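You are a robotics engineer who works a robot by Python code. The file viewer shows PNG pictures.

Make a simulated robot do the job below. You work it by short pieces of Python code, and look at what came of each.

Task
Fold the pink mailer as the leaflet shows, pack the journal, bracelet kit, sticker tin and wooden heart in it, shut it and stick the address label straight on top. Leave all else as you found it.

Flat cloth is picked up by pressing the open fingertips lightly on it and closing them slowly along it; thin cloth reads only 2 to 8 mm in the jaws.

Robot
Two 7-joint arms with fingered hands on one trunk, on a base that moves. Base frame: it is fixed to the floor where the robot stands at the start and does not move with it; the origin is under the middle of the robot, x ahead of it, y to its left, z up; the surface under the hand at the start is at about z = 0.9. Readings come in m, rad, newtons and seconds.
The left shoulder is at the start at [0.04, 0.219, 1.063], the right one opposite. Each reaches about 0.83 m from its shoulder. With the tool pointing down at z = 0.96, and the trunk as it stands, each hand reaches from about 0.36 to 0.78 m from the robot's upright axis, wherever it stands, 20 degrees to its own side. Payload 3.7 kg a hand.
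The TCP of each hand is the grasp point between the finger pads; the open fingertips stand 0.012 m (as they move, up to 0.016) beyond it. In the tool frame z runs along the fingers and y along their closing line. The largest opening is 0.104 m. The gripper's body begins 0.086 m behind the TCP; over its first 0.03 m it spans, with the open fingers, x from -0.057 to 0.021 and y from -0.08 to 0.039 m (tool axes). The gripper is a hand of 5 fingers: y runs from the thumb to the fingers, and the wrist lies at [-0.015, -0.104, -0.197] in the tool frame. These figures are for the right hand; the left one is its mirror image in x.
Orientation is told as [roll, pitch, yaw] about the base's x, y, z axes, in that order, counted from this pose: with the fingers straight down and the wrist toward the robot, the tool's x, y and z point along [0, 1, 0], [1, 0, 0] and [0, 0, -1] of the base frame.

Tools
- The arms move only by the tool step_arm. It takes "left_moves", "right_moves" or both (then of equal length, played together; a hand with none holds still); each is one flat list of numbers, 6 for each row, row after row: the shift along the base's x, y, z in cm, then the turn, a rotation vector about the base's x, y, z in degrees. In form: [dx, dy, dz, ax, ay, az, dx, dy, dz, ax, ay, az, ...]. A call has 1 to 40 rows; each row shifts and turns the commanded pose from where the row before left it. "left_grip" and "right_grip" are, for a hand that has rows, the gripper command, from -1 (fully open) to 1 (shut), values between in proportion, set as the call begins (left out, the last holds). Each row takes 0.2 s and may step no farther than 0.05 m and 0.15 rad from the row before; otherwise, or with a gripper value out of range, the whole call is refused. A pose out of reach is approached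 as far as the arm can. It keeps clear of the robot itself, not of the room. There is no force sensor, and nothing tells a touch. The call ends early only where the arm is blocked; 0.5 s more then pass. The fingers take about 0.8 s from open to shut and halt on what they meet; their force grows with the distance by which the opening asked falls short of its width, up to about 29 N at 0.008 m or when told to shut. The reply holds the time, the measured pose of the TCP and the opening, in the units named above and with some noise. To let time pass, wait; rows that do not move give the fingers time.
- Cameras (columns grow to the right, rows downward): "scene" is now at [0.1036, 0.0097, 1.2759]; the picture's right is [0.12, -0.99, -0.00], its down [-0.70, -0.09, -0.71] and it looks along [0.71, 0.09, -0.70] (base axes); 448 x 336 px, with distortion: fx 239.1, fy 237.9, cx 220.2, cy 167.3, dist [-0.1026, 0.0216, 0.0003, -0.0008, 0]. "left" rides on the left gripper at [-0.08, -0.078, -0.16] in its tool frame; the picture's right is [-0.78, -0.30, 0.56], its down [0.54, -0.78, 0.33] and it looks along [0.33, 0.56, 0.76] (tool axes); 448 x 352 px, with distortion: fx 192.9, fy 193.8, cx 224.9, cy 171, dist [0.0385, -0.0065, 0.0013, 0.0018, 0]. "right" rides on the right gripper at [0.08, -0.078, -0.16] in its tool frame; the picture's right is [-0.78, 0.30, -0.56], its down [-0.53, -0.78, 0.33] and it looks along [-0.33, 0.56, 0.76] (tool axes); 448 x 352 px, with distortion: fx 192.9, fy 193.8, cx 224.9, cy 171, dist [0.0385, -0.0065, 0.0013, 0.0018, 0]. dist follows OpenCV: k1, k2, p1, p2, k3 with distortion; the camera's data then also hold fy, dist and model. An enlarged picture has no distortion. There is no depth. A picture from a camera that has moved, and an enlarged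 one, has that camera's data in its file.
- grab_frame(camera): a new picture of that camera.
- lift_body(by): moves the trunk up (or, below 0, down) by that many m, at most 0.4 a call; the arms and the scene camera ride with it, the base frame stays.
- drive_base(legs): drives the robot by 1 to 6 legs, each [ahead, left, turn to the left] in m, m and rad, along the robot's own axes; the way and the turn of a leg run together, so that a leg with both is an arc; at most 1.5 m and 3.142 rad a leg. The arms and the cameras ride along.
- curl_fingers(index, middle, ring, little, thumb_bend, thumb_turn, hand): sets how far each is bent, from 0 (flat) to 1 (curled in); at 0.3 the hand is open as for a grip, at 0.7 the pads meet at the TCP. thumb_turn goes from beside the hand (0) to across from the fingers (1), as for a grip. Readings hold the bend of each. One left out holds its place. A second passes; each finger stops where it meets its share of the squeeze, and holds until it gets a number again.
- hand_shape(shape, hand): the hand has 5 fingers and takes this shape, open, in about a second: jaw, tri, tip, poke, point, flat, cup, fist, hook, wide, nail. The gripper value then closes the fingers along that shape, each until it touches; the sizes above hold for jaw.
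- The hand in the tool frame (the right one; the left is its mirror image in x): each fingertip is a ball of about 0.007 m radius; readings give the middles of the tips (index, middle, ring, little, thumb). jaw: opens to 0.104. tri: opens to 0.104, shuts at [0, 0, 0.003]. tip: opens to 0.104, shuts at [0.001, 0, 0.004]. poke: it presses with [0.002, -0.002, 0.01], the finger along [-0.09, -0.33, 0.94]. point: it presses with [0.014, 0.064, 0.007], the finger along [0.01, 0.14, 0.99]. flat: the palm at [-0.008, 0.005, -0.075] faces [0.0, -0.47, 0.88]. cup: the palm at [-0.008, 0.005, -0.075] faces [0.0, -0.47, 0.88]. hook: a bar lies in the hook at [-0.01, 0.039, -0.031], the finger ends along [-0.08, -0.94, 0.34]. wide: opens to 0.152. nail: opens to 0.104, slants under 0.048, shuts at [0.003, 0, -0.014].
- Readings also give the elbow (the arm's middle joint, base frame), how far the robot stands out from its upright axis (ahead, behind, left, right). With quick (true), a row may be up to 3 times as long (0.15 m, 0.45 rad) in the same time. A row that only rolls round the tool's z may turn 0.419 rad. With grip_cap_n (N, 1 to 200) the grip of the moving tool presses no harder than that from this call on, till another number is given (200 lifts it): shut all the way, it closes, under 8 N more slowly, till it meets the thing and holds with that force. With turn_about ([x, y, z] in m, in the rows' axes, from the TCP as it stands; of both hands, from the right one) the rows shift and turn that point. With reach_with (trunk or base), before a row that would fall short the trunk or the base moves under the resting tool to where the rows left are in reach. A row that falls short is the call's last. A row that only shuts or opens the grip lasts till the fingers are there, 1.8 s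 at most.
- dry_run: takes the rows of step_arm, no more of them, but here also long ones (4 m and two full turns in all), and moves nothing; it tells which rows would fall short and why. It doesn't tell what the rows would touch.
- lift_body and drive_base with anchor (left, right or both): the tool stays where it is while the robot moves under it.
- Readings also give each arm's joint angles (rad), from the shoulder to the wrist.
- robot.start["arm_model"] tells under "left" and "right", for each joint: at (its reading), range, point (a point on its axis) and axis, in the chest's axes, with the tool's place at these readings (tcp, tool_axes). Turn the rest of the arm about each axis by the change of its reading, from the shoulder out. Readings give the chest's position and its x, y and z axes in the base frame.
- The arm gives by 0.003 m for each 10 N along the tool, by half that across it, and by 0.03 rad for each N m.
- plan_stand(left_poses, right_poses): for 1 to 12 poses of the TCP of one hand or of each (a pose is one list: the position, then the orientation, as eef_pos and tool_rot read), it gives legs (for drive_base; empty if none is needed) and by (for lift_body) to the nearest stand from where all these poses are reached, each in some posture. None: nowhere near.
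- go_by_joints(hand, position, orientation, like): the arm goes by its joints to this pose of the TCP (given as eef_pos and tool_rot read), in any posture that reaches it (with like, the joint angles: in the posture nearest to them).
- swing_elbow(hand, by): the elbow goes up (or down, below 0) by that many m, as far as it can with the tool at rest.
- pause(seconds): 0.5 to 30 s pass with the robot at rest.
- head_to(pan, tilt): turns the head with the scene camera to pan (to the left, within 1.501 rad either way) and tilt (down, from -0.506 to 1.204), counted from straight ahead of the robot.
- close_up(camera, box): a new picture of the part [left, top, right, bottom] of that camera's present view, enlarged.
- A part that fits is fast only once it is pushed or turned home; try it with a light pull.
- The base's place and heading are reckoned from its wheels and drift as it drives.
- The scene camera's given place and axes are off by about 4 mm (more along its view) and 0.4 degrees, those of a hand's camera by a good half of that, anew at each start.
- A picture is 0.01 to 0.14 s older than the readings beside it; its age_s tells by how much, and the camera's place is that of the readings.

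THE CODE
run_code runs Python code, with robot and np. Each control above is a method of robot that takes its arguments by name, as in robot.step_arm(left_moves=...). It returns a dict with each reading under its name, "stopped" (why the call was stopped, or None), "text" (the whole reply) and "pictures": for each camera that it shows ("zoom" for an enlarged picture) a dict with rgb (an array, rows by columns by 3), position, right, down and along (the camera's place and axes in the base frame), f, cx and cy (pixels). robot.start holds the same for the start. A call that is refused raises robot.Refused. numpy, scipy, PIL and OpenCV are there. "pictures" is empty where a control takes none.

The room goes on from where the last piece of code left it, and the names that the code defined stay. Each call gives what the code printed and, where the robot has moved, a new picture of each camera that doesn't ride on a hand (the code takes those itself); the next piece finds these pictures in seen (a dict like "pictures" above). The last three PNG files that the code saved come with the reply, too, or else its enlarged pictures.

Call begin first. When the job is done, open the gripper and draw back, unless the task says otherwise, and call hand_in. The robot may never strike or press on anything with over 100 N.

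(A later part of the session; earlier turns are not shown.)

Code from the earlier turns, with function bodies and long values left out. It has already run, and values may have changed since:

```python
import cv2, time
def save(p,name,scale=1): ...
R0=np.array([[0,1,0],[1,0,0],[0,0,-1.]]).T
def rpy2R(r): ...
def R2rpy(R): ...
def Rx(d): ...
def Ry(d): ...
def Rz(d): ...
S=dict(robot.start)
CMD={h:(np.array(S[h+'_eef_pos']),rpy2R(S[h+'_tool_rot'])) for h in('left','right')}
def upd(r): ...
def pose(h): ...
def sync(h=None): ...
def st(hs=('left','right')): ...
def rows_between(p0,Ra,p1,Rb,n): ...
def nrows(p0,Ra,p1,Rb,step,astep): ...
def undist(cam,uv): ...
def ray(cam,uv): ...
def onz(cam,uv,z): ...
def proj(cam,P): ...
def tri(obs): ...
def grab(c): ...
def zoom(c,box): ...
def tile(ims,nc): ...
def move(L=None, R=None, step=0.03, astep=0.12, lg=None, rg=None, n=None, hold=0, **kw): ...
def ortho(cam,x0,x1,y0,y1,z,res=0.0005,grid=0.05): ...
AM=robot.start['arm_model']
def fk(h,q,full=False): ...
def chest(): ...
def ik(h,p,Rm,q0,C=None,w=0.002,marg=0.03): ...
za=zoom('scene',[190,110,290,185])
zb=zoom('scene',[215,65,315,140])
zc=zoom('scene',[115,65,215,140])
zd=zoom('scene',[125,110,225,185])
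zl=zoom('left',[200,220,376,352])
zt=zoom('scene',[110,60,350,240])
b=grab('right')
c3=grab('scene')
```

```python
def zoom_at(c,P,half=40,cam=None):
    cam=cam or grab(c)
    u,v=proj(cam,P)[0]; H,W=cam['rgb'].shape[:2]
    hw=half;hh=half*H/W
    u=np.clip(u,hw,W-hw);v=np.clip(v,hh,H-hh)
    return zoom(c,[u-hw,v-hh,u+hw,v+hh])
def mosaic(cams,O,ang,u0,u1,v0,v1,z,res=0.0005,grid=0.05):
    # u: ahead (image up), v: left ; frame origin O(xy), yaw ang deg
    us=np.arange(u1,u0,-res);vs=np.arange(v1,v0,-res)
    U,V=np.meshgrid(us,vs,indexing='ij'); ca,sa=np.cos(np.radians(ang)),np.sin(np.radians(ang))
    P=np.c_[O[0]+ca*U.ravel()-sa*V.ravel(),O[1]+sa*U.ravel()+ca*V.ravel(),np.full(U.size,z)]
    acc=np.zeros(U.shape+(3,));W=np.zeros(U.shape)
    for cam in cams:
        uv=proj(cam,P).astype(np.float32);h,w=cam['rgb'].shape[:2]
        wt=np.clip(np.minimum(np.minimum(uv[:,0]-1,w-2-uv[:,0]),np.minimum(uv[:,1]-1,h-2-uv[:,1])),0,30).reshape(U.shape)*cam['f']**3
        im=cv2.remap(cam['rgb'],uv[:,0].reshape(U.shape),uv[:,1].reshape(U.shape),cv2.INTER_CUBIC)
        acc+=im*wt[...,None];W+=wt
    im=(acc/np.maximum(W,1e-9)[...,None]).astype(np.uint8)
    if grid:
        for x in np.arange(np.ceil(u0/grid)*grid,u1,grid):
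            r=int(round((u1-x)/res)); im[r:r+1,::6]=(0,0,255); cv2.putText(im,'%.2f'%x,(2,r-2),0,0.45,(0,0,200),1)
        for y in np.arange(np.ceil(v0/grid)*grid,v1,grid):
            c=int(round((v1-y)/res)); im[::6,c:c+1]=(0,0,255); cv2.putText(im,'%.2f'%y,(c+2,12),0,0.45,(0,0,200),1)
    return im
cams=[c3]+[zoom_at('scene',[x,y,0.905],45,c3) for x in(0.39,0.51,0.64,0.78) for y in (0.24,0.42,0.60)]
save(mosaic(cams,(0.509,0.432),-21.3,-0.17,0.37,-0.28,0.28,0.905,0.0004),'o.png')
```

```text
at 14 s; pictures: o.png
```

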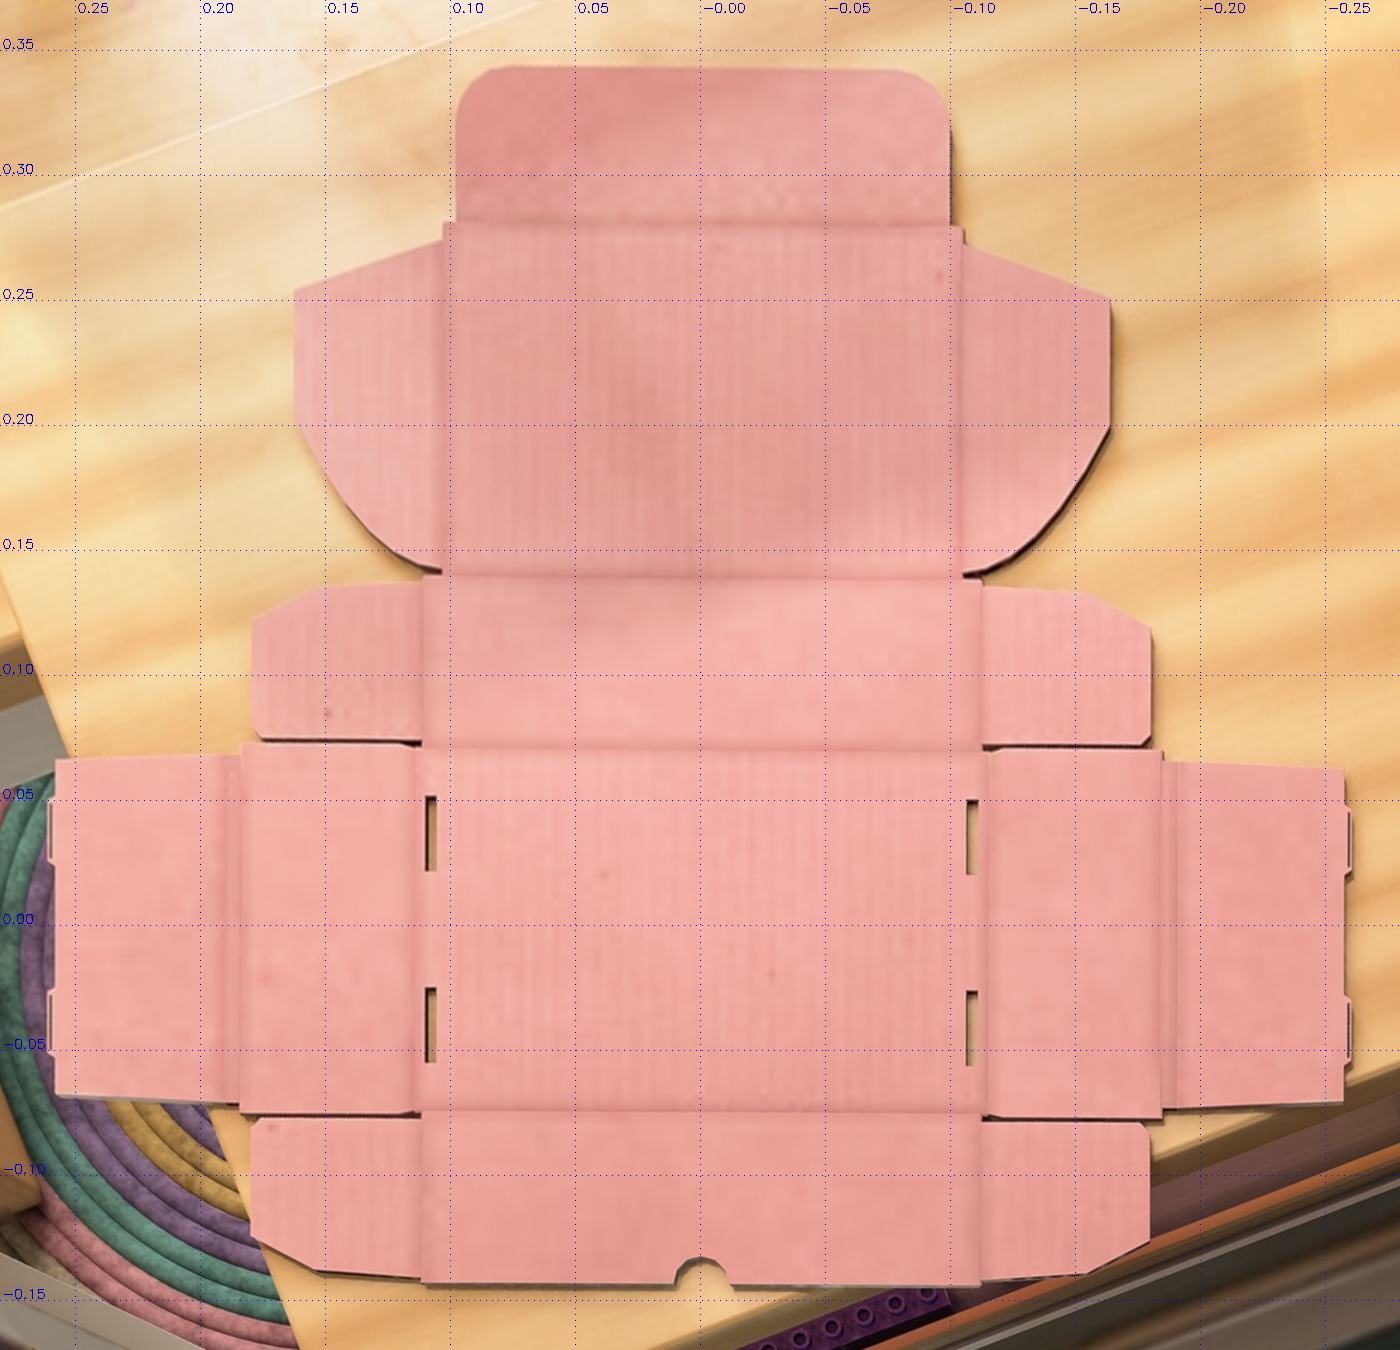

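```python
move(R=([0.48,0.22,1.16],Rz(75)@R0),L=([0.45,0.72,1.25],None)); st()
SH={}
ims=[]
for s in ['jaw','point','poke','flat','hook','tip','nail','tri','fist']:
    r=upd(robot.hand_shape(shape=s,hand='right')); SH[s]=np.array(r['right_fingertips']); print(s,r['right_bend'],r['right_fingertips'],r['right_grip_width'])
    c=grab('scene'); z=zoom_at('scene',np.array(S['right_eef_pos'])+[0,-0.02,0.06],100,c); ims.append(z['rgb'])
save(tile(ims,3),'t.png')
```

```text
left [0.4476 0.7216 1.2522] [-0.2  0.1 -0.1] w 0.1036 elb [0.1167, 0.875, 1.3241] q [2.611, 1.187, -2.035, 1.799, 1.691, -1.447, 0.572]
right [0.478  0.2201 1.1604] [-0.1  0.  75. ] w 0.1039 elb [0.2251, -0.0606, 1.3575] q [-0.86, 2.367, 1.011, 1.62, 2.475, -1.018, -0.747]
t 17.0 stopped None base [0.0021, 0.369, -0.002] chest [0.0005, 0.3718, 1.2109]
jaw [0.3, 0.3, 0.3, 0.3, 0.3, 0.97] [[0.0064, 0.058, 0.0027], [-0.0112, 0.0589, 0.004], [-0.0281, 0.0591, -0.0003], [-0.0436, 0.057, -0.0187], [-0.0001, -0.0589, 0.0023]] 0.1039
point [0.26, 0.99, 0.97, 0.96, 1.0, 0.61] [[0.0144, 0.066, -0.001], [-0.0096, -0.0068, -0.0563], [-0.0252, -0.0101, -0.0575], [-0.038, -0.0108, -0.0616], [0.0194, 0.0337, -0.027]] 0.0003
poke [0.69, 0.92, 0.92, 0.93, 1.0, 0.94] [[0.0021, 0.0039, 0.0039], [-0.0093, -0.0035, -0.0449], [-0.025, -0.0066, -0.0498], [-0.0377, -0.0093, -0.0563], [0.0111, 0.0006, -0.0385]] 0.0003
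flat [0.03, 0.02, 0.07, 0.11, 0.74, 0.22] [[0.0095, 0.0926, -0.0187], [-0.0113, 0.1028, -0.0167], [-0.0324, 0.0906, -0.0158], [-0.0571, 0.0695, -0.0299], [0.0433, 0.055, -0.0456]] 0.0003
hook [0.56, 0.48, 0.56, 0.62, 0.35, 0.14] [[0.0085, 0.0342, -0.0136], [-0.0098, 0.0391, -0.0071], [-0.0281, 0.0328, -0.0156], [-0.0482, 0.0249, -0.0268], [0.0489, 0.0497, -0.0429]] 0.0401
tip [0.33, 0.9, 0.94, 0.93, 0.32, 0.9] [[0.0006, 0.056, 0.003], [-0.0094, -0.0021, -0.0434], [-0.025, -0.0056, -0.0525], [-0.038, -0.0089, -0.0582], [0.0065, -0.0551, 0.0027]] 0.0917
nail [0.32, 0.93, 0.95, 0.96, 0.33, 0.97] [[-0.0001, 0.0586, 0.0018], [-0.0087, -0.004, -0.047], [-0.0244, -0.0069, -0.0542], [-0.0365, -0.0095, -0.0605], [0.0004, -0.0603, 0.0021]] 0.0917
tri [0.31, 0.33, 0.95, 0.96, 0.33, 0.97] [[0.0073, 0.0567, 0.0028], [-0.0085, 0.0556, 0.0038], [-0.0244, -0.0069, -0.0542], [-0.0365, -0.0095, -0.0605], [0.0004, -0.0603, 0.0021]] 0.097
fist [0.98, 0.98, 0.97, 0.96, 0.88, 0.66] [[0.0052, -0.007, -0.0553], [-0.0098, -0.0075, -0.0551], [-0.0256, -0.0105, -0.0579], [-0.0381, -0.0105, -0.0611], [0.0216, 0.0204, -0.0187]] 0.0003
at 28 s; pictures: scene, t.png
```

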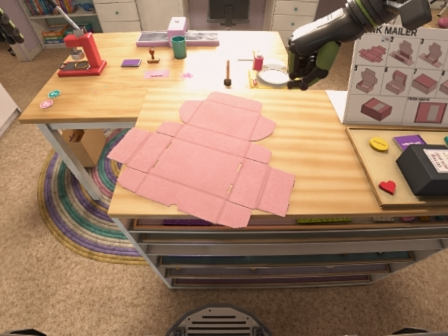

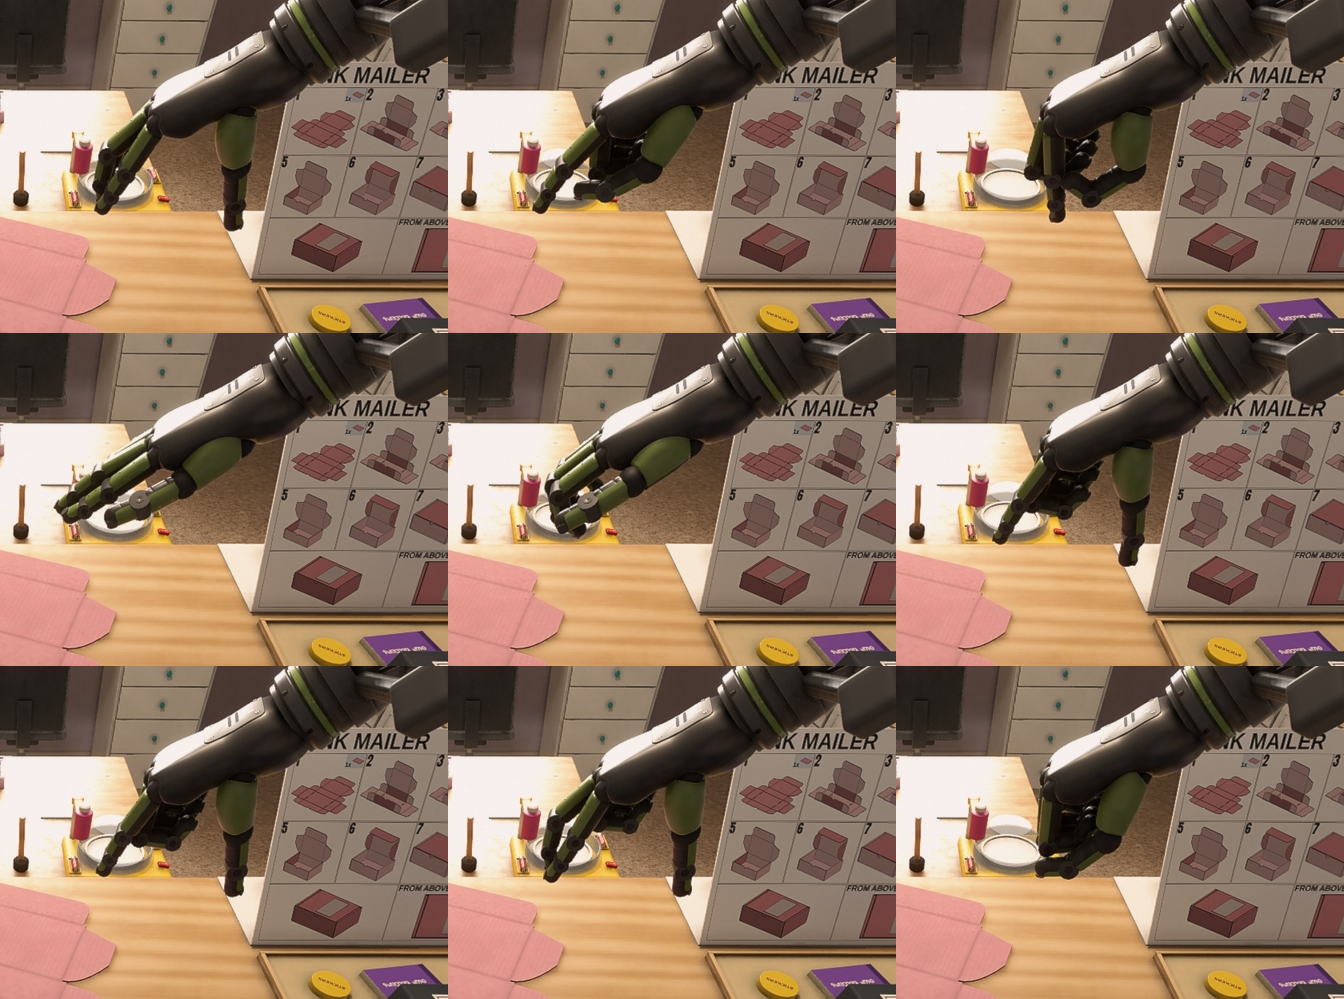

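```python
def toolview(cam,h,x=0.0,res=0.0004,y0=-0.13,y1=0.13,z0=-0.22,z1=0.03):
    p,Rm=pose(h)
    ys=np.arange(y1,y0,-res);zs=np.arange(z0,z1,res)
    Z,Y=np.meshgrid(zs,ys,indexing='ij')
    P=p+np.c_[np.full(Y.size,x),Y.ravel(),Z.ravel()]@Rm.T
    uv=proj(cam,P).astype(np.float32)
    im=cv2.remap(cam['rgb'],uv[:,0].reshape(Y.shape),uv[:,1].reshape(Y.shape),cv2.INTER_CUBIC)
    im=(255*(im/255.)**0.6).astype(np.uint8)
    for z in np.arange(np.ceil(z0/0.02)*0.02,z1,0.02):
        r=int(round((z-z0)/res)); im[r:r+1,::5]=(0,0,255); cv2.putText(im,'%d'%round(z*1000),(2,r-2),0,0.4,(0,0,200),1)
    for y in np.arange(np.ceil(y0/0.02)*0.02,y1,0.02):
        c=int(round((y1-y)/res)); im[::5,c:c+1]=(0,0,255); cv2.putText(im,'%d'%round(y*1000),(c+2,12),0,0.4,(0,0,200),1)
    return im
CUR={}
upd(robot.curl_fingers(hand='right',thumb_bend=0,thumb_turn=0))
for b in [0,0.1,0.2,0.3,0.4,0.5,0.6,0.7,0.8,0.9,1.0]:
    r=upd(robot.curl_fingers(hand='right',index=b,middle=b,ring=b,little=b)); CUR[b]=np.array(r['right_fingertips']); print(b,r['right_bend'],r['right_fingertips'])
upd(robot.curl_fingers(hand='right',index=0,middle=0,ring=0,little=0))
TH={}
for tt in [0,0.5,1.0]:
  for b in [0,0.3,0.5,0.7,1.0]:
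    r=upd(robot.curl_fingers(hand='right',thumb_bend=b,thumb_turn=tt)); TH[(tt,b)]=np.array(r['right_fingertips'][4]); print(tt,b,r['right_bend'][4:],r['right_fingertips'][4])
# side view: tool x toward the camera
cp=grab('scene')['position']
```

```text
0 [0.81, 0.79, 0.8, 0.82, 0.0, 0.08] [[0.0067, 0.0038, -0.0279], [-0.01, 0.0067, -0.0242], [-0.0265, 0.0012, -0.0308], [-0.0429, -0.0028, -0.0382], [0.1055, -0.0476, -0.0865]]
0.1 [0.51, 0.39, 0.45, 0.54, 0.0, 0.04] [[0.0064, 0.0374, -0.008], [-0.011, 0.0487, -0.0023], [-0.028, 0.0428, -0.0077], [-0.043, 0.0332, -0.0211], [0.107, -0.0465, -0.0907]]
0.2 [0.38, 0.21, 0.27, 0.37, 0.0, 0.04] [[0.0075, 0.0511, 0.0015], [-0.0116, 0.0758, -0.0003], [-0.029, 0.0657, -0.0031], [-0.0448, 0.052, -0.019], [0.107, -0.0465, -0.0907]]
0.3 [0.32, 0.3, 0.3, 0.3, 0.0, 0.04] [[0.0055, 0.055, 0.0032], [-0.0105, 0.06, 0.0045], [-0.0281, 0.0599, -0.0001], [-0.0441, 0.0572, -0.0192], [0.107, -0.0465, -0.0907]]
0.4 [0.31, 0.4, 0.4, 0.39, 0.0, 0.04] [[0.006, 0.0559, 0.0043], [-0.011, 0.0466, 0.004], [-0.0275, 0.0467, -0.0001], [-0.0443, 0.0472, -0.0138], [0.107, -0.0465, -0.0907]]
0.5 [0.35, 0.5, 0.5, 0.41, 0.0, 0.04] [[0.0063, 0.0498, 0.0063], [-0.011, 0.0337, 0.0038], [-0.027, 0.0343, 0.0004], [-0.0464, 0.0444, -0.0142], [0.107, -0.0465, -0.0907]]
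0.6 [0.58, 0.6, 0.6, 0.46, 0.0, 0.04] [[0.0058, 0.0227, 0.0046], [-0.0108, 0.0194, 0.0045], [-0.0278, 0.02, 0.0001], [-0.0485, 0.0375, -0.0107], [0.107, -0.0465, -0.0907]]
0.7 [0.7, 0.7, 0.7, 0.56, 0.0, 0.04] [[0.006, 0.0075, 0.0033], [-0.0108, 0.0072, 0.0037], [-0.0285, 0.0079, -0.0003], [-0.0481, 0.022, -0.0089], [0.107, -0.0465, -0.0907]]
0.8 [0.77, 0.8, 0.8, 0.71, 0.0, 0.04] [[0.0049, -0.0085, -0.0071], [-0.0101, -0.0102, -0.0161], [-0.0243, -0.0112, -0.0195], [-0.0405, 0.0069, -0.0122], [0.107, -0.0465, -0.0907]]
0.9 [0.87, 0.9, 0.9, 0.8, 0.0, 0.04] [[0.0047, -0.0171, -0.0314], [-0.0087, -0.0138, -0.039], [-0.0246, -0.0174, -0.0433], [-0.0385, -0.0135, -0.0268], [0.107, -0.0465, -0.0907]]
1.0 [0.96, 1.0, 1.0, 0.88, 0.0, 0.04] [[0.0045, -0.0124, -0.0509], [-0.0095, -0.0065, -0.0576], [-0.0251, -0.0095, -0.0629], [-0.0297, -0.0189, -0.0427], [0.107, -0.0465, -0.0907]]
0 0 [0.0, 0.04] [0.107, -0.0465, -0.0907]
0 0.3 [0.29, 0.01] [0.1078, -0.0279, -0.0796]
0 0.5 [0.4, 0.11] [0.1005, -0.0053, -0.072]
0 0.7 [0.33, 0.11] [0.0945, 0.0147, -0.0659]
0 1.0 [1.0, 0.24] [0.0484, 0.043, -0.0522]
0.5 0 [0.05, 0.38] [0.0806, -0.068, -0.0379]
0.5 0.3 [0.31, 0.51] [0.0704, -0.0557, -0.0209]
0.5 0.5 [0.32, 0.56] [0.0684, -0.0453, -0.0173]
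0.5 0.7 [0.06, 0.48] [0.0642, -0.0189, -0.0113]
0.5 1.0 [0.95, 0.27] [0.0394, 0.0312, -0.0293]
1.0 0 [0.05, 0.52] [0.0624, -0.0749, -0.0244]
1.0 0.3 [0.31, 0.95] [0.0039, -0.0599, 0.0028]
1.0 0.5 [0.32, 1.0] [-0.0016, -0.0461, 0.0039]
1.0 0.7 [0.32, 1.0] [-0.0014, -0.0149, 0.0055]
1.0 1.0 [0.78, 0.83] [0.005, 0.017, -0.0044]
at 63 s; pictures: scene
```

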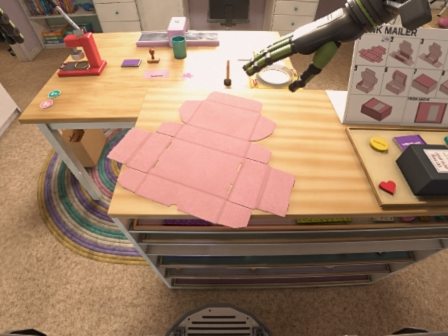

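```python
def curl(h,wait=1.0,**k):
    upd(robot.curl_fingers(hand=h,**k)); r=upd(robot.pause(seconds=wait)); return np.array(r[h+'_fingertips'])
Rt=Rz(-8)@Ry(30)@Rz(90)@R0
print(ik('right',[0.48,0.30,1.10],Rt,S['right_joint angles']))
move(R=([0.48,0.30,1.10],Rt)); st(['right'])
ims=[]
def side():
    c=grab('scene'); p,Rm=pose('right'); z=zoom_at('scene',p+Rm@[0,0,-0.07],95,c); return toolview(z,'right',0.005,0.0005,-0.12,0.13,-0.2,0.03)
curl('right',thumb_bend=0,thumb_turn=0,wait=2)
for b in [0,0.1,0.2,0.3,0.5,0.7,0.8,0.9,1.0]:
    CUR[b]=curl('right',index=b,middle=b,ring=b,little=b); print(b,S['right_bend'],S['right_fingertips'][:4])
    if b in(0,0.3,0.7,1.0): ims.append(side())
upd(robot.hand_shape(shape='nail',hand='right')); 
move(R=(None,None),rg=0.3,hold=5); ims.append(side()); print(S['right_grip_width'],S['right_fingertips'])
move(R=(None,None),rg=1,hold=5); ims.append(side()); print(S['right_grip_width'],S['right_fingertips'])
save(tile(ims,3),'t.png')
```

```text
(array([-1.1219,  2.5356,  1.0293,  1.4172,  2.8089, -1.1262, -0.8097]), np.float64(0.04074306525120557))
  err right [ -1.8 -26.3  20. ] 10.7
right [0.4782 0.2737 1.12  ] [19.5  0.4 79.8] w 0.047 elb [0.29, -0.0096, 1.3174] q [-1.152, 2.56, 1.162, 1.325, 2.634, -1.248, -0.759]
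t 64.2 stopped None base [0.0021, 0.369, -0.002] chest [0.0008, 0.3718, 1.2108]
0 [0.0, 0.0, 0.0, 0.0, 0.0, 0.04] [[0.0118, 0.096, -0.0245], [-0.011, 0.1067, -0.0188], [-0.0319, 0.0972, -0.0234], [-0.0529, 0.0759, -0.0362]]
0.1 [0.09, 0.1, 0.1, 0.09, 0.0, 0.04] [[0.0103, 0.0863, -0.0138], [-0.0106, 0.0916, -0.0077], [-0.0305, 0.0872, -0.0125], [-0.0506, 0.0692, -0.0291]]
0.2 [0.21, 0.2, 0.2, 0.21, 0.0, 0.04] [[0.0083, 0.0719, -0.0041], [-0.0115, 0.076, 0.0011], [-0.0295, 0.0735, -0.0051], [-0.0468, 0.0629, -0.023]]
0.3 [0.3, 0.3, 0.3, 0.29, 0.0, 0.04] [[0.0058, 0.0592, 0.0025], [-0.0103, 0.0594, 0.0043], [-0.0271, 0.0596, 0.0002], [-0.0437, 0.0581, -0.0195]]
0.5 [0.5, 0.5, 0.5, 0.5, 0.0, 0.04] [[0.0055, 0.0324, 0.0043], [-0.0109, 0.0335, 0.0043], [-0.0281, 0.0343, 0.0003], [-0.0445, 0.035, -0.0119]]
0.7 [0.7, 0.7, 0.7, 0.69, 0.0, 0.04] [[0.0055, 0.0067, 0.004], [-0.0116, 0.0073, 0.0044], [-0.0274, 0.0089, -0.0005], [-0.0411, 0.0103, -0.0123]]
0.8 [0.8, 0.8, 0.8, 0.81, 0.0, 0.04] [[0.0057, -0.0127, -0.0133], [-0.0102, -0.0096, -0.016], [-0.0238, -0.0113, -0.019], [-0.0393, -0.0121, -0.0281]]
0.9 [0.9, 0.9, 0.9, 0.9, 0.0, 0.04] [[0.0039, -0.0158, -0.0385], [-0.009, -0.0143, -0.0387], [-0.0239, -0.0176, -0.0432], [-0.0345, -0.0157, -0.049]]
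1.0 [1.0, 1.0, 1.0, 1.0, 0.0, 0.04] [[0.0046, -0.0052, -0.0562], [-0.009, -0.0072, -0.0565], [-0.0259, -0.0099, -0.0617], [-0.0364, -0.0105, -0.0666]]
  err right [ -1.5 -26.1  19.7] 10.7
0.0363 [[0.0016, 0.0249, -0.0137], [-0.0088, -0.0044, -0.0469], [-0.0255, -0.0069, -0.0546], [-0.0356, -0.0088, -0.0608], [0.0018, -0.0261, -0.0147]]
  err right [ -1.5 -26.1  19.7] 10.7
0.0001 [[0.005, 0.0033, -0.0144], [-0.0088, -0.0046, -0.0555], [-0.0255, -0.007, -0.0628], [-0.0362, -0.0075, -0.0677], [0.0022, -0.0064, -0.0155]]
at 93 s; pictures: scene, t.png
```

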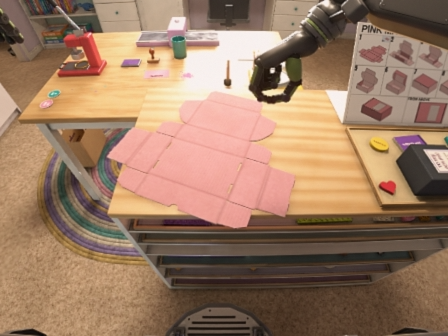

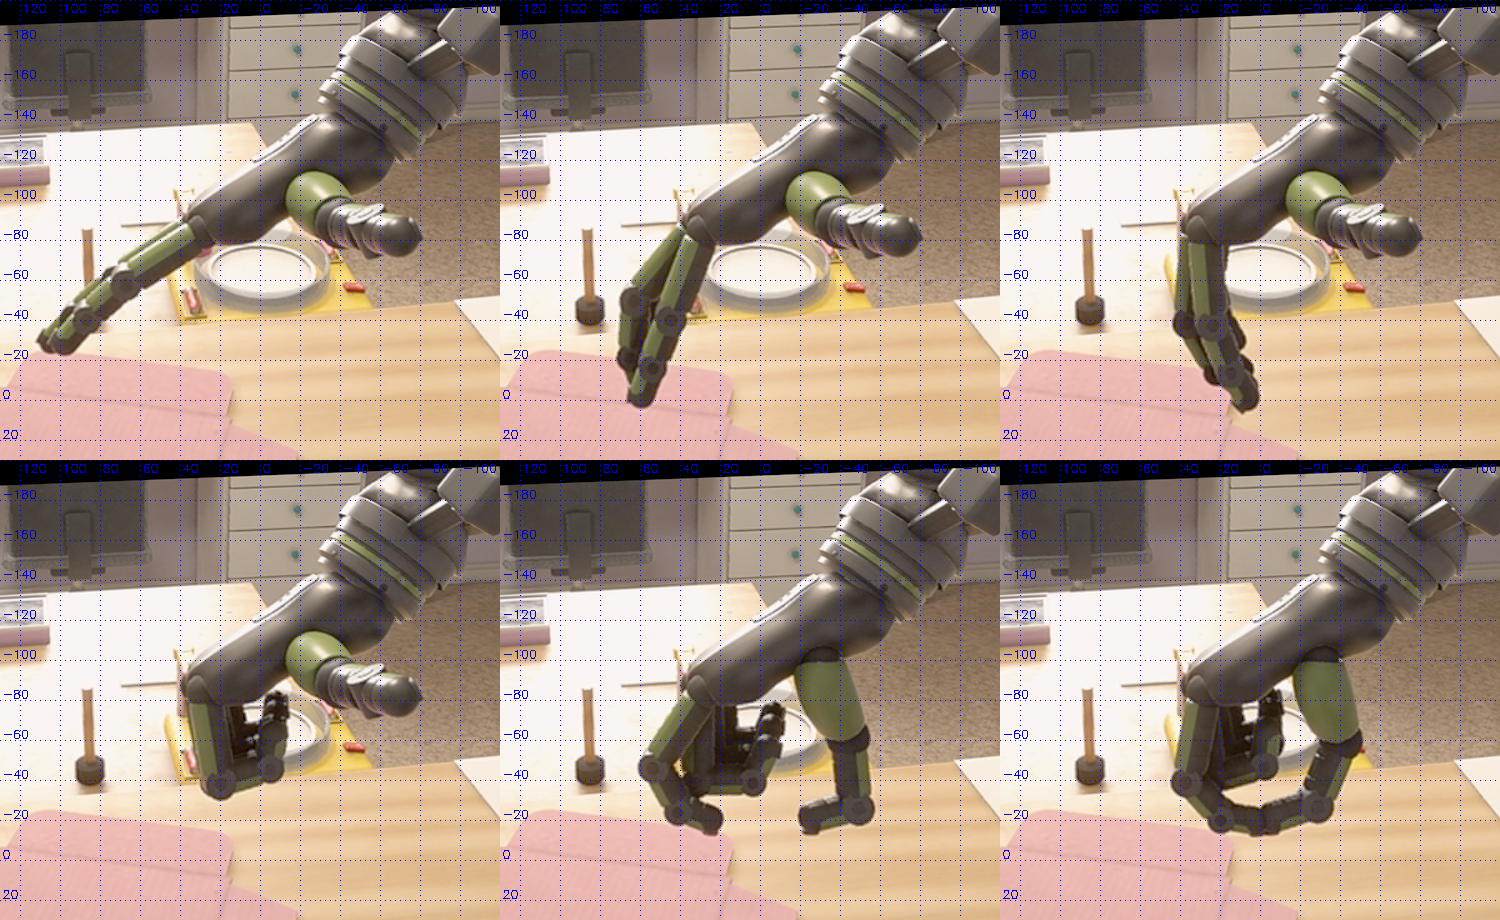

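```python
sync()
upd(robot.hand_shape(shape='jaw',hand='right'))
move(R=([0.40,0.02,1.22],Rz(10)@R0)); st(['right'])
q,e=ik('right',[0.40,0.02,1.15],Rz(10)@R0,[1.0,1.0,-0.7,1.8,1.3,-1.6,0.6]); print(q,e)
try:
    r=upd(robot.go_by_joints(hand='right',position=[0.40,0.02,1.15],orientation=[0,0,0.17],like=list(q))); sync()
except Exception as ex: print(ex)
st()
```

```text
right [0.4007 0.019  1.219 ] [-0.2 -0.1  9.9] w 0.0961 elb [0.0673, -0.1519, 1.299] q [-0.185, 1.815, 0.749, 1.979, 1.773, -1.363, 0.414]
t 99.1 stopped None base [0.0021, 0.369, -0.002] chest [0.0002, 0.3713, 1.2122]
[ 1.0571  1.4324 -0.5123  2.1056  1.5052 -1.4985  0.4515] 2.7820853844897023e-05
left [0.4479 0.72   1.2499] [-0.1  0.1 -0.1] w 0.1036 elb [0.1177, 0.8789, 1.3261] q [2.592, 1.194, -2.023, 1.806, 1.679, -1.443, 0.578]
right [0.3992 0.0204 1.1491] [0.  0.4 9.7] w 0.0961 elb [0.0971, -0.1586, 1.1994] q [0.974, 1.419, -0.424, 2.117, 1.492, -1.518, 0.461]
t 102.2 stopped None base [0.0021, 0.369, -0.002] chest [0.0012, 0.3705, 1.2155]
at 102 s; pictures: scene
```

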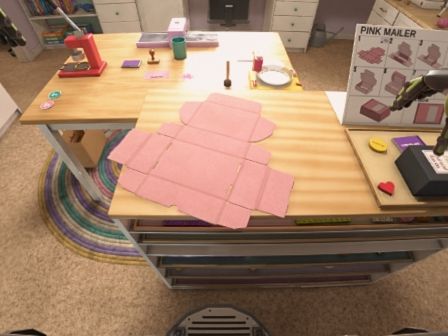

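```python
def tips(h):
    p,Rm=pose(h); return p+np.array(S[h+'_fingertips'])@Rm.T
def fkw(h):
    c,Rc=chest(); P,Rt=fk(h,S[h+'_joint angles']); return c+Rc@P
def avg(h,n=4):
    ps=[];ts=[]
    for i in range(n):
        upd(robot.pause(seconds=0.5)); ps.append(pose(h)[0]); ts.append(np.array(S[h+'_fingertips']))
    return np.mean(ps,0),np.mean(ts,0)
B0=np.array([0.507,0.432])
move(L=[([0.507,0.432,1.05],Rz(-50)@R0),([0.507,0.432,0.93],None)]); st(['left'])
for z in np.arange(0.924,0.9105,-0.002):
    move(L=([0.507,0.432,z],None)); p,t=avg('left',3); print(round(z,4),p,'dz',round((p[2]-z)*1000,1),(t[:,1:]*1000).round(1).ravel())
    if p[2]-z>0.003: break
```

```text
left [0.5056 0.4302 0.9308] [  0.3   0.  -50.2] w 0.1038 elb [0.3118, 0.7474, 1.255] q [1.761, 0.583, -2.11, 1.751, 1.36, -0.503, 0.449]
t 108.4 stopped None base [0.0021, 0.369, -0.002] chest [0.002, 0.3697, 1.2131]
0.924 [0.5063 0.4318 0.9247] dz 0.7 [ 58.    3.   58.9   4.   59.6   0.   56.8 -19.1 -59.4   2. ]
0.922 [0.5062 0.4303 0.9226] dz 0.6 [ 58.    3.   58.9   4.   59.6   0.   56.8 -19.1 -59.4   2. ]
0.92 [0.5067 0.4298 0.9212] dz 1.2 [ 58.    3.   58.9   4.   59.6   0.   56.8 -19.1 -59.4   2. ]
0.918 [0.507  0.4302 0.9176] dz -0.4 [ 58.    3.   58.9   4.   59.6   0.   56.8 -19.1 -59.4   2. ]
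0.916 [0.5069 0.4303 0.9171] dz 1.1 [ 58.    3.   58.9   4.   59.6   0.   56.8 -19.1 -59.4   2. ]
0.914 [0.5069 0.4314 0.9163] dz 2.3 [ 58.    3.   58.9   4.   59.6   0.   56.8 -19.1 -59.4   2. ]
0.912 [0.5081 0.4324 0.9146] dz 2.6 [ 58.    3.   58.9   4.   59.6   0.   56.8 -19.1 -59.4   2. ]
at 125 s; pictures: scene
```

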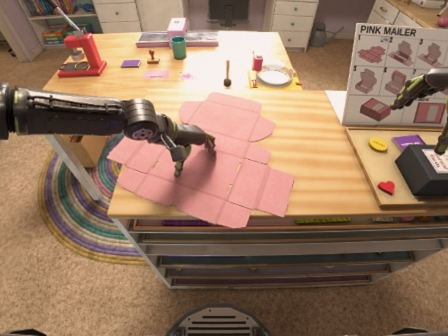

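```python
move(L=([0.455,0.47,0.912],Rz(-28.4)@R0),step=0.006,astep=0.04); st(['left'])
move(L=([0.455,0.47,0.95],None))
move(L=([0.42,0.70,1.08],None))
def look(O,ang=0,u0=-0.17,u1=0.37,v0=-0.28,v1=0.28,z=0.905,res=0.0006,name='o.png',half=60,grid=0.05):
    c=grab('scene'); ca,sa=np.cos(np.radians(ang)),np.sin(np.radians(ang))
    nu=int(np.ceil((u1-u0)/0.18));nv=int(np.ceil((v1-v0)/0.24))
    cams=[c]
    for i in range(nu):
        for j in range(nv):
            u=u0+(i+.5)*(u1-u0)/nu;v=v0+(j+.5)*(v1-v0)/nv
            cams.append(zoom_at('scene',[O[0]+ca*u-sa*v,O[1]+sa*u+ca*v,z],half,c))
    save(mosaic(cams,O,ang,u0,u1,v0,v1,z,res,grid),name); return cams
cams=look((0.455,0.47))
```

```text
left [0.4561 0.4699 0.914 ] [ -0.1  -0.4 -28.5] w 0.1031 elb [0.2862, 0.791, 1.2245] q [1.644, 0.747, -2.037, 2.056, 0.759, -0.819, 1.204]
t 129.3 stopped None base [0.002, 0.3691, -0.002] chest [0.0014, 0.3698, 1.2164]
at 134 s; pictures: scene, o.png
```

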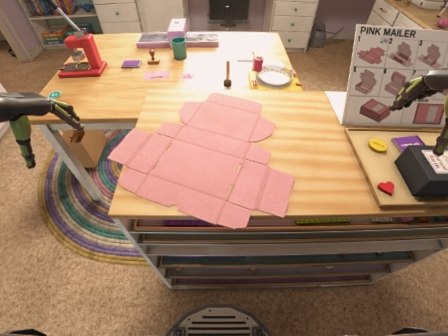

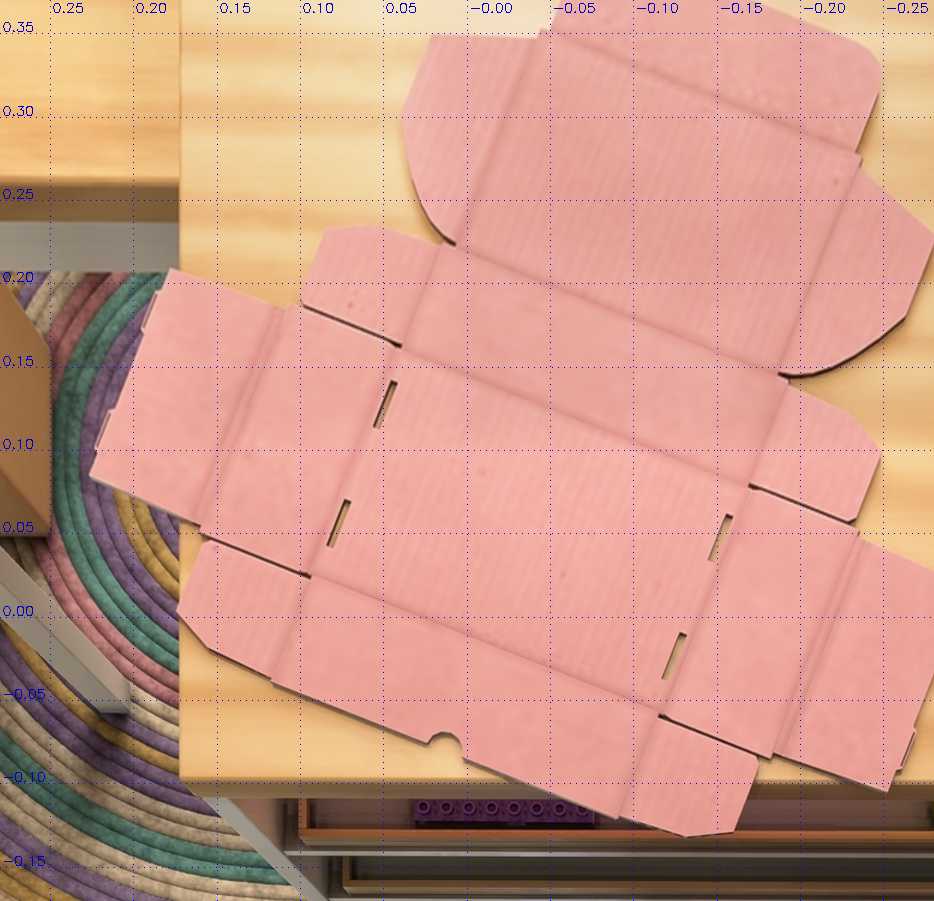

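```python
move(L=[([0.507,0.432,1.0],Rz(-50)@R0),([0.507,0.432,0.925],None)]); st(['left'])
for z in np.arange(0.916,0.901,-0.002):
    move(L=([0.507,0.432,z],None)); p,t=avg('left',3); print(round(z,4),p,'dz',round((p[2]-z)*1000,1),fkw('left')[2].round(4),np.degrees(S['left_tool_rot']).round(1),(t[:,1:]*1000).round(1).ravel())
    if p[2]-z>0.005: break
z=zoom_at('scene',[0.507,0.432,0.91],38); save(z,'z.png',1.5)
```

```text
left [0.5072 0.4325 0.9255] [ -0.1  -0.1 -49.9] w 0.1037 elb [0.3104, 0.7542, 1.2387] q [1.691, 0.607, -2.037, 1.742, 1.33, -0.546, 0.428]
t 139.9 stopped None base [0.0021, 0.369, -0.002] chest [0.0012, 0.3698, 1.2131]
0.916 [0.5079 0.4316 0.917 ] dz 1.0 0.9153 [ -0.1  -0.1 -49.9] [ 58.    3.   58.7   4.9  59.6   0.   56.8 -19.1 -59.4   2. ]
0.914 [0.5079 0.4323 0.9151] dz 1.1 0.9161 [ -0.1  -0.1 -49.9] [ 58.    3.   58.7   4.9  59.6   0.   56.8 -19.1 -59.4   2. ]
0.912 [0.5078 0.4321 0.9135] dz 1.5 0.916 [  0.   -0.3 -49.9] [ 58.    3.   58.7   4.9  59.6   0.   56.8 -19.1 -59.4   2. ]
0.91 [0.5078 0.4319 0.9131] dz 3.1 0.9159 [  0.1  -0.7 -49.8] [ 58.    3.   58.7   4.9  59.6   0.   56.8 -19.1 -59.4   2. ]
  err left [ 0.8 -0.9  5.6] 1.1
0.908 [0.508  0.4311 0.9137] dz 5.7 0.9143 [  0.2  -1.3 -49.8] [ 58.    3.   58.8   4.5  59.6   0.   56.8 -19.1 -59.9   2.1]
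at 152 s; pictures: scene, z.png
```

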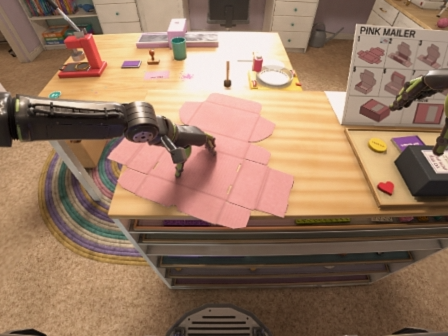

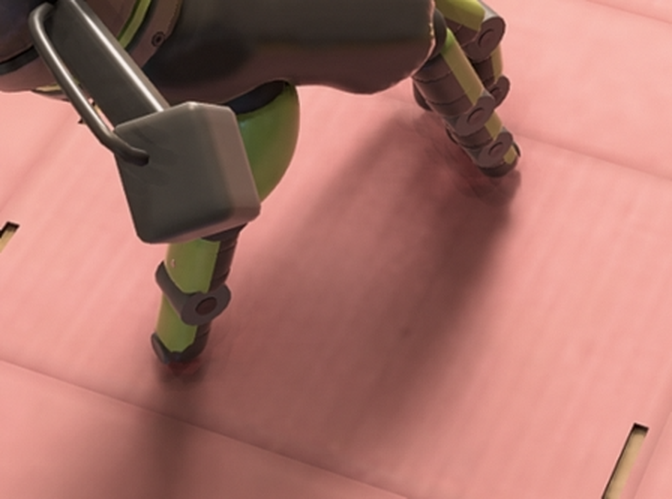

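```python
za=zoom('scene',[150,120,250,195])
move(L=([0.507,0.432,0.910],None))
move(L=([0.492,0.432,0.910],None),step=0.003); st(['left'])
zb=zoom('scene',[150,120,250,195])
save(tile([za['rgb'],zb['rgb']],2),'t.png',1.5)
```

```text
err left [ 1.1 -1.3  3.8] 1.0
left [0.4933 0.4316 0.9133] [  0.2  -0.8 -49.8] w 0.1039 elb [0.307, 0.7605, 1.2315] q [1.653, 0.627, -2.035, 1.789, 1.192, -0.538, 0.534]
t 155.7 stopped None base [0.0021, 0.369, -0.002] chest [0.0006, 0.3691, 1.2173]
at 156 s; pictures: scene, t.png
```

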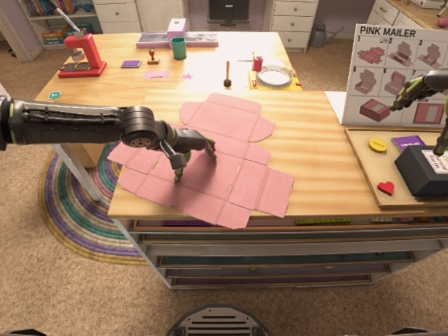

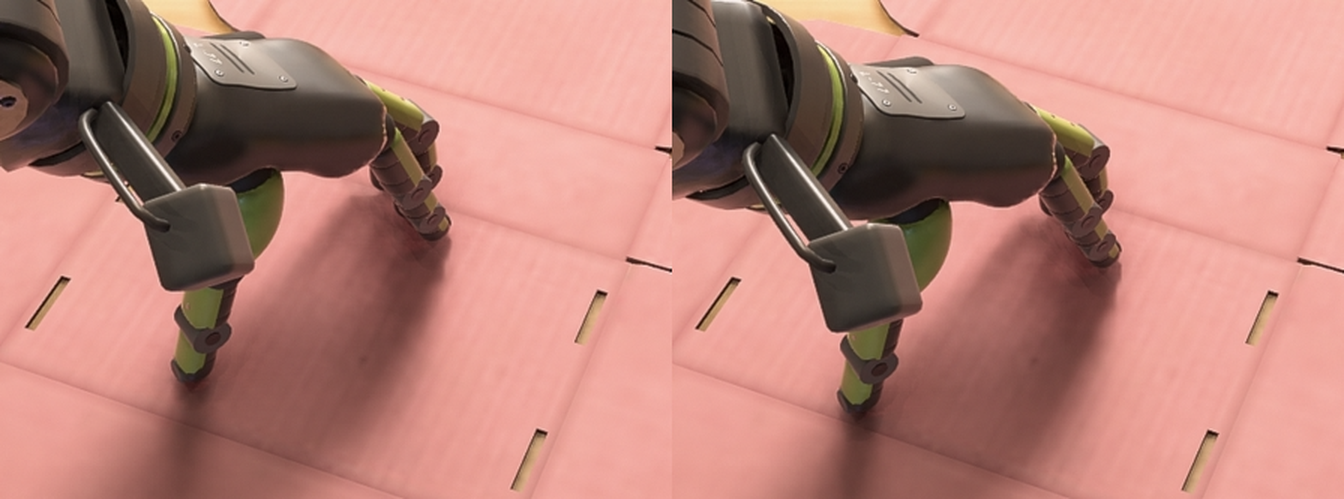

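```python
move(L=([0.492,0.432,0.97],None))
t=curl('left',index=0.1,middle=0.1,ring=0.1,little=0.1,thumb_bend=1.0,thumb_turn=0.0,wait=2); print(t)
def place(h,tip,Rm,local): return (np.array(tip)-Rm@np.array(local),Rm)
Rm=Rz(-50)@Ry(-15)@R0
loc=t[1]
print((t-loc)@Rm.T)
ZT=0.9035+0.007
move(L=[place('left',[0.507,0.432,0.95],Rm,loc),place('left',[0.507,0.432,ZT+0.005],Rm,loc)]); st(['left'])
move(L=place('left',[0.507,0.432,ZT-0.004],Rm,loc),step=0.003); print(tips('left'))
za=zoom('scene',[150,120,250,195])
move(L=place('left',[0.492,0.432,ZT-0.004],Rm,loc),step=0.003); print(tips('left'))
zb=zoom('scene',[150,120,250,195])
save(tile([za['rgb'],zb['rgb']],2),'t.png',1.5)
```

```text
[[-0.0088  0.083  -0.0103]
 [ 0.0106  0.0918 -0.007 ]
 [ 0.0311  0.0878 -0.014 ]
 [ 0.0498  0.0714 -0.0306]
 [-0.0392  0.0434 -0.0543]]
[[-0.0209 -0.0053  0.0009]
 [ 0.      0.      0.    ]
 [ 0.0121  0.0175  0.0057]
 [ 0.0134  0.045   0.0175]
 [-0.0761  0.0132  0.0332]]
left [0.4445 0.4921 0.8841] [ -0.1 -14.8 -50.2] w 0.0506 elb [0.2202, 0.8491, 1.1714] q [1.356, 1.011, -1.904, 2.014, 0.644, -0.319, 0.695]
t 163.8 stopped None base [0.0021, 0.369, -0.002] chest [0.0016, 0.3706, 1.2161]
[[0.4859 0.4254 0.9086]
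 [0.5074 0.4312 0.9068]
 [0.519  0.4486 0.912 ]
 [0.5205 0.4761 0.9237]
 [0.4311 0.4437 0.937 ]]
[[0.4719 0.4232 0.9137]
 [0.4926 0.4319 0.9083]
 [0.5041 0.4493 0.9137]
 [0.5056 0.4768 0.9255]
 [0.4163 0.444  0.9388]]
at 168 s; pictures: scene, t.png
```

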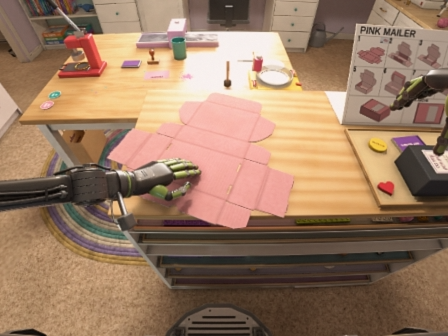

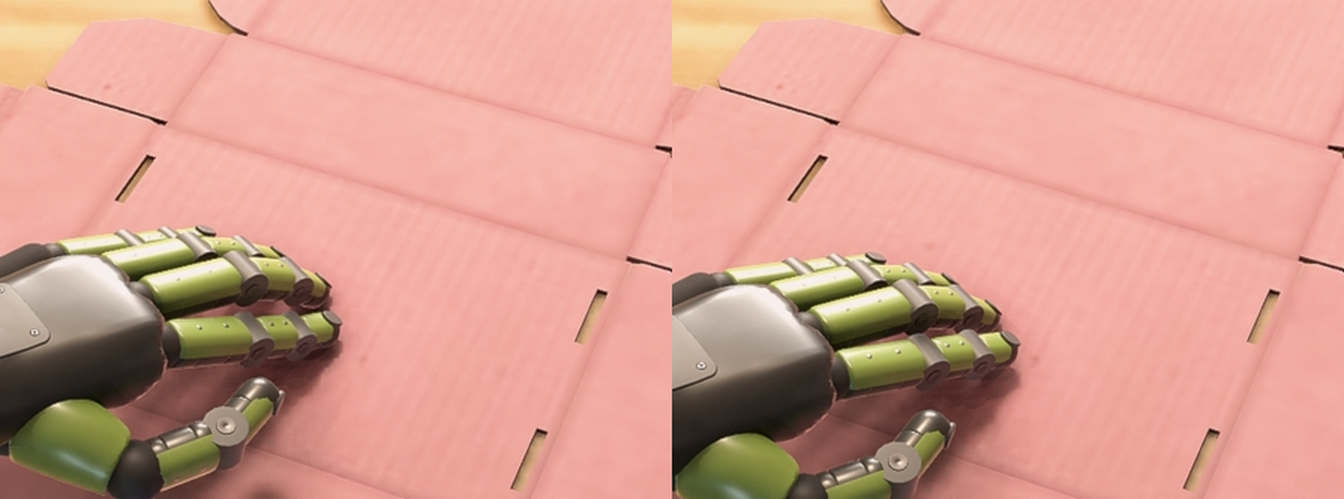

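```python
for dz in (0.006,0.008):
    move(L=place('left',[0.492,0.432,ZT-dz],Rm,loc),step=0.003); p,t=avg('left',2); print(p-CMD['left'][0],np.degrees(S['left_tool_rot']),tips('left')[:3,2],S['left_bend'])
move(L=place('left',[0.492,0.447,ZT-0.008],Rm,loc),step=0.003); print(tips('left'))
zb=zoom('scene',[150,120,250,195])
save(tile([za['rgb'],zb['rgb']],2),'t.png',1.5)
```

```text
[0.0018 0.0003 0.0017] [ -0.0573 -15.1834 -50.3057] [0.9102 0.9114 0.911 ] [0.11, 0.07, 0.1, 0.08, 1.0, 0.05]
[ 0.0013 -0.      0.0018] [  0.1146 -15.7563 -50.4203] [0.9113 0.9085 0.9108] [0.08, 0.09, 0.11, 0.08, 1.0, 0.05]
  err left [ 0.1 -1.3  3.9] 1.0
[[0.4706 0.4382 0.9122]
 [0.4916 0.446  0.9082]
 [0.503  0.4635 0.913 ]
 [0.5047 0.4906 0.9252]
 [0.4152 0.4581 0.9377]]
at 175 s; pictures: scene, t.png
```

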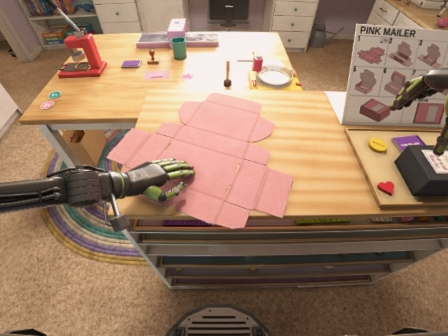

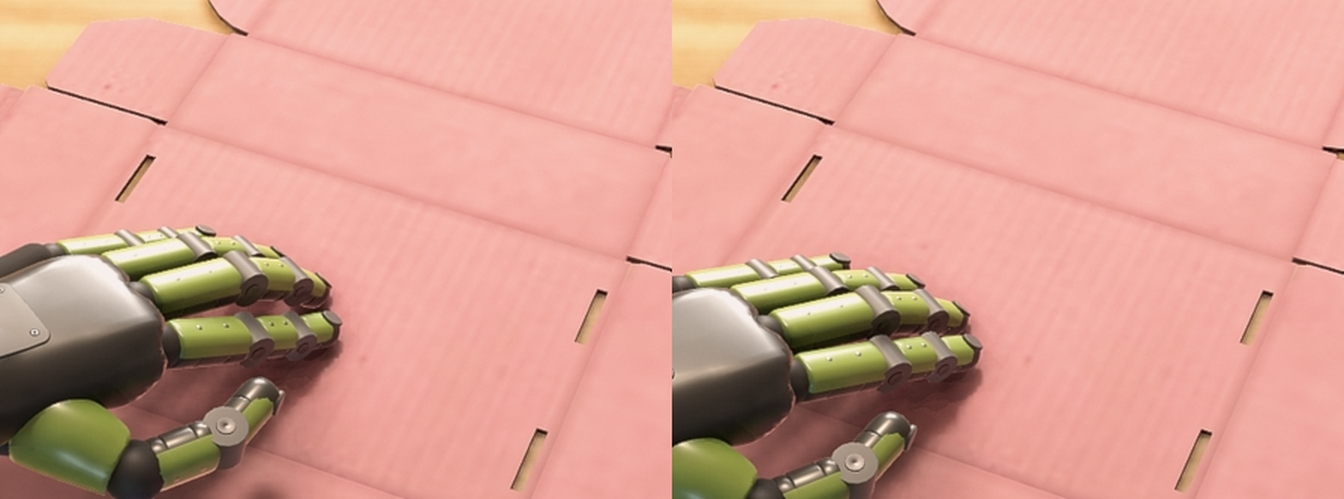

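```python
move(L=place('left',[0.47,0.50,1.0],Rm,loc))
def frame(z,y):
    z=np.array(z,float);z/=np.linalg.norm(z);y=np.array(y,float);y-=z*(y@z);y/=np.linalg.norm(y);return np.c_[np.cross(y,z),y,z]
def hz(phi,el=0): return np.array([np.cos(np.radians(phi))*np.cos(np.radians(el)),np.sin(np.radians(phi))*np.cos(np.radians(el)),np.sin(np.radians(el))])
def ikbest(h,p,Rm,C=None,n=12,seed=0):
    rs=np.random.RandomState(seed); out=[]; rg=np.array(AM[h]['range'])
    for i in range(n):
        q0=np.array(S[h+'_joint angles']) if i==0 else rs.uniform(rg[:,0],rg[:,1])
        q0[1]=min(q0[1],1.4)
        q,e=ik(h,p,Rm,q0,C,w=0.0005)
        if e<0.002:
            m=np.minimum(q-rg[:,0],rg[:,1]-q).min(); c,Rc=C or chest(); el=c+Rc@fk(h,q,True)[2][3]
            out.append((round(m,2),q.round(2),el.round(2)))
    return sorted(out,key=lambda o:-o[0])
for ys in(1,-1):
  for p,phi in(([0.555,0.676,0.902],-75),([0.41,0.713,0.902],-53)):
    print(ys,p); 
    for o in ikbest('left',p,frame(hz(phi),[0,0,ys]))[:4]: print('  ',o)
```

```text
1 [0.555, 0.676, 0.902]
1 [0.41, 0.713, 0.902]
   (np.float64(0.22), array([ 0.33,  0.89, -1.04,  0.84,  0.57,  1.79,  0.65]), array([0.12, 0.83, 1.02]))
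   (np.float64(0.15), array([ 0.5 ,  0.93, -1.44,  0.84, -2.34, -1.86, -2.59]), array([0.14, 0.83, 1.04]))
   (np.float64(0.05), array([ 0.2 ,  0.82, -0.68,  0.84, -2.81, -1.73, -2.38]), array([0.1 , 0.81, 1.  ]))
   (np.float64(0.03), array([ 0.72,  0.92, -1.93,  0.84,  1.08,  1.98,  0.46]), array([0.17, 0.83, 1.06]))
-1 [0.555, 0.676, 0.902]
   (np.float64(0.87), array([ 1.19,  0.94, -1.69,  0.91, -0.44,  1.12, -1.85]), array([0.23, 0.83, 1.14]))
   (np.float64(0.8), array([ 0.96,  0.92, -1.21,  0.91, -0.78,  1.21, -1.72]), array([0.21, 0.83, 1.1 ]))
   (np.float64(0.8), array([ 1.22,  0.93, -1.76,  0.91, -0.39,  1.11, -1.87]), array([0.23, 0.83, 1.14]))
   (np.float64(0.61), array([ 0.72,  0.79, -0.58,  0.91, -1.25,  1.4 , -1.6 ]), array([0.21, 0.81, 1.05]))
-1 [0.41, 0.713, 0.902]
   (np.float64(0.75), array([ 0.77,  1.55, -1.49,  1.77, -0.29,  0.49, -1.88]), array([0.06, 0.91, 1.2 ]))
   (np.float64(0.71), array([-0.44,  1.05,  0.19,  1.77, -1.22,  0.89, -1.24]), array([-0.01,  0.87,  1.07]))
   (np.float64(0.71), array([-0.27,  0.69,  0.41,  1.77, -1.57,  1.29, -1.16]), array([-0.01,  0.8 ,  0.98]))
   (np.float64(0.68), array([-0.47,  1.13,  0.15,  1.77, -1.13,  0.81, -1.29]), array([-0.  ,  0.88,  1.09]))
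at 178 s; pictures: scene
```

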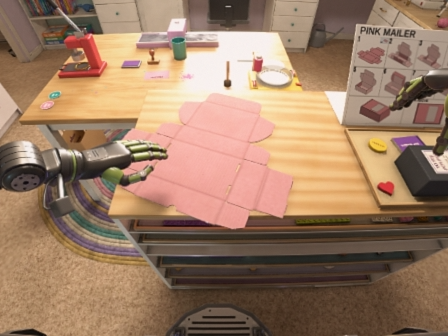

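```python
def dry(L=None,R=None):
    a={}
    for h,v in(('left',L),('right',R)):
        if v is None: continue
        v=v if isinstance(v,list) else [v]; cur=CMD[h]; rows=[]
        for p,Rm in v:
            nx=(cur[0] if p is None else np.array(p,float),cur[1] if Rm is None else Rm); rows+=rows_between(*cur,*nx,1); cur=nx
        a[h+'_moves']=[float(x) for r in rows for x in r]
    t=robot.dry_run(**a)['text']; t='\n'.join(l for l in t.split('\n') if 'fingertips at' not in l); print(t); return t.startswith('every row')
Rp=frame(hz(-75),[0,0,-1]); P=np.array([0.553,0.677,0.902]); pre=P-0.05*Rp[:,2]
path=[([0.45,0.72,1.02],None),([0.52,0.76,1.0],Rp),(pre,Rp)]
if dry(L=path+[(P,Rp)]):
    move(L=path[:2]); upd(robot.hand_shape(shape='tri',hand='left')); move(L=path[2],lg=0.1,hold=3); st(['left']); print(tips('left'))
    z=zoom_at('scene',P,50); a=grab('left'); save(tile([z['rgb'],a['rgb']],2),'t.png',1.5)
```

```text
every row is in reach
left [0.5374 0.7247 0.8996] [-12.1  90.   93. ] w 0.0448 elb [0.2074, 0.8444, 1.1213] q [1.031, 0.979, -1.377, 0.812, 2.513, -1.278, 1.293]
t 190.5 stopped None base [0.0021, 0.369, -0.002] chest [0.0025, 0.371, 1.2145]
[[0.5462 0.7234 0.8697]
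 [0.5299 0.7185 0.8694]
 [0.4991 0.7713 0.9063]
 [0.4857 0.774  0.9083]
 [0.5389 0.7215 0.9304]]
at 191 s; pictures: scene, t.png
```

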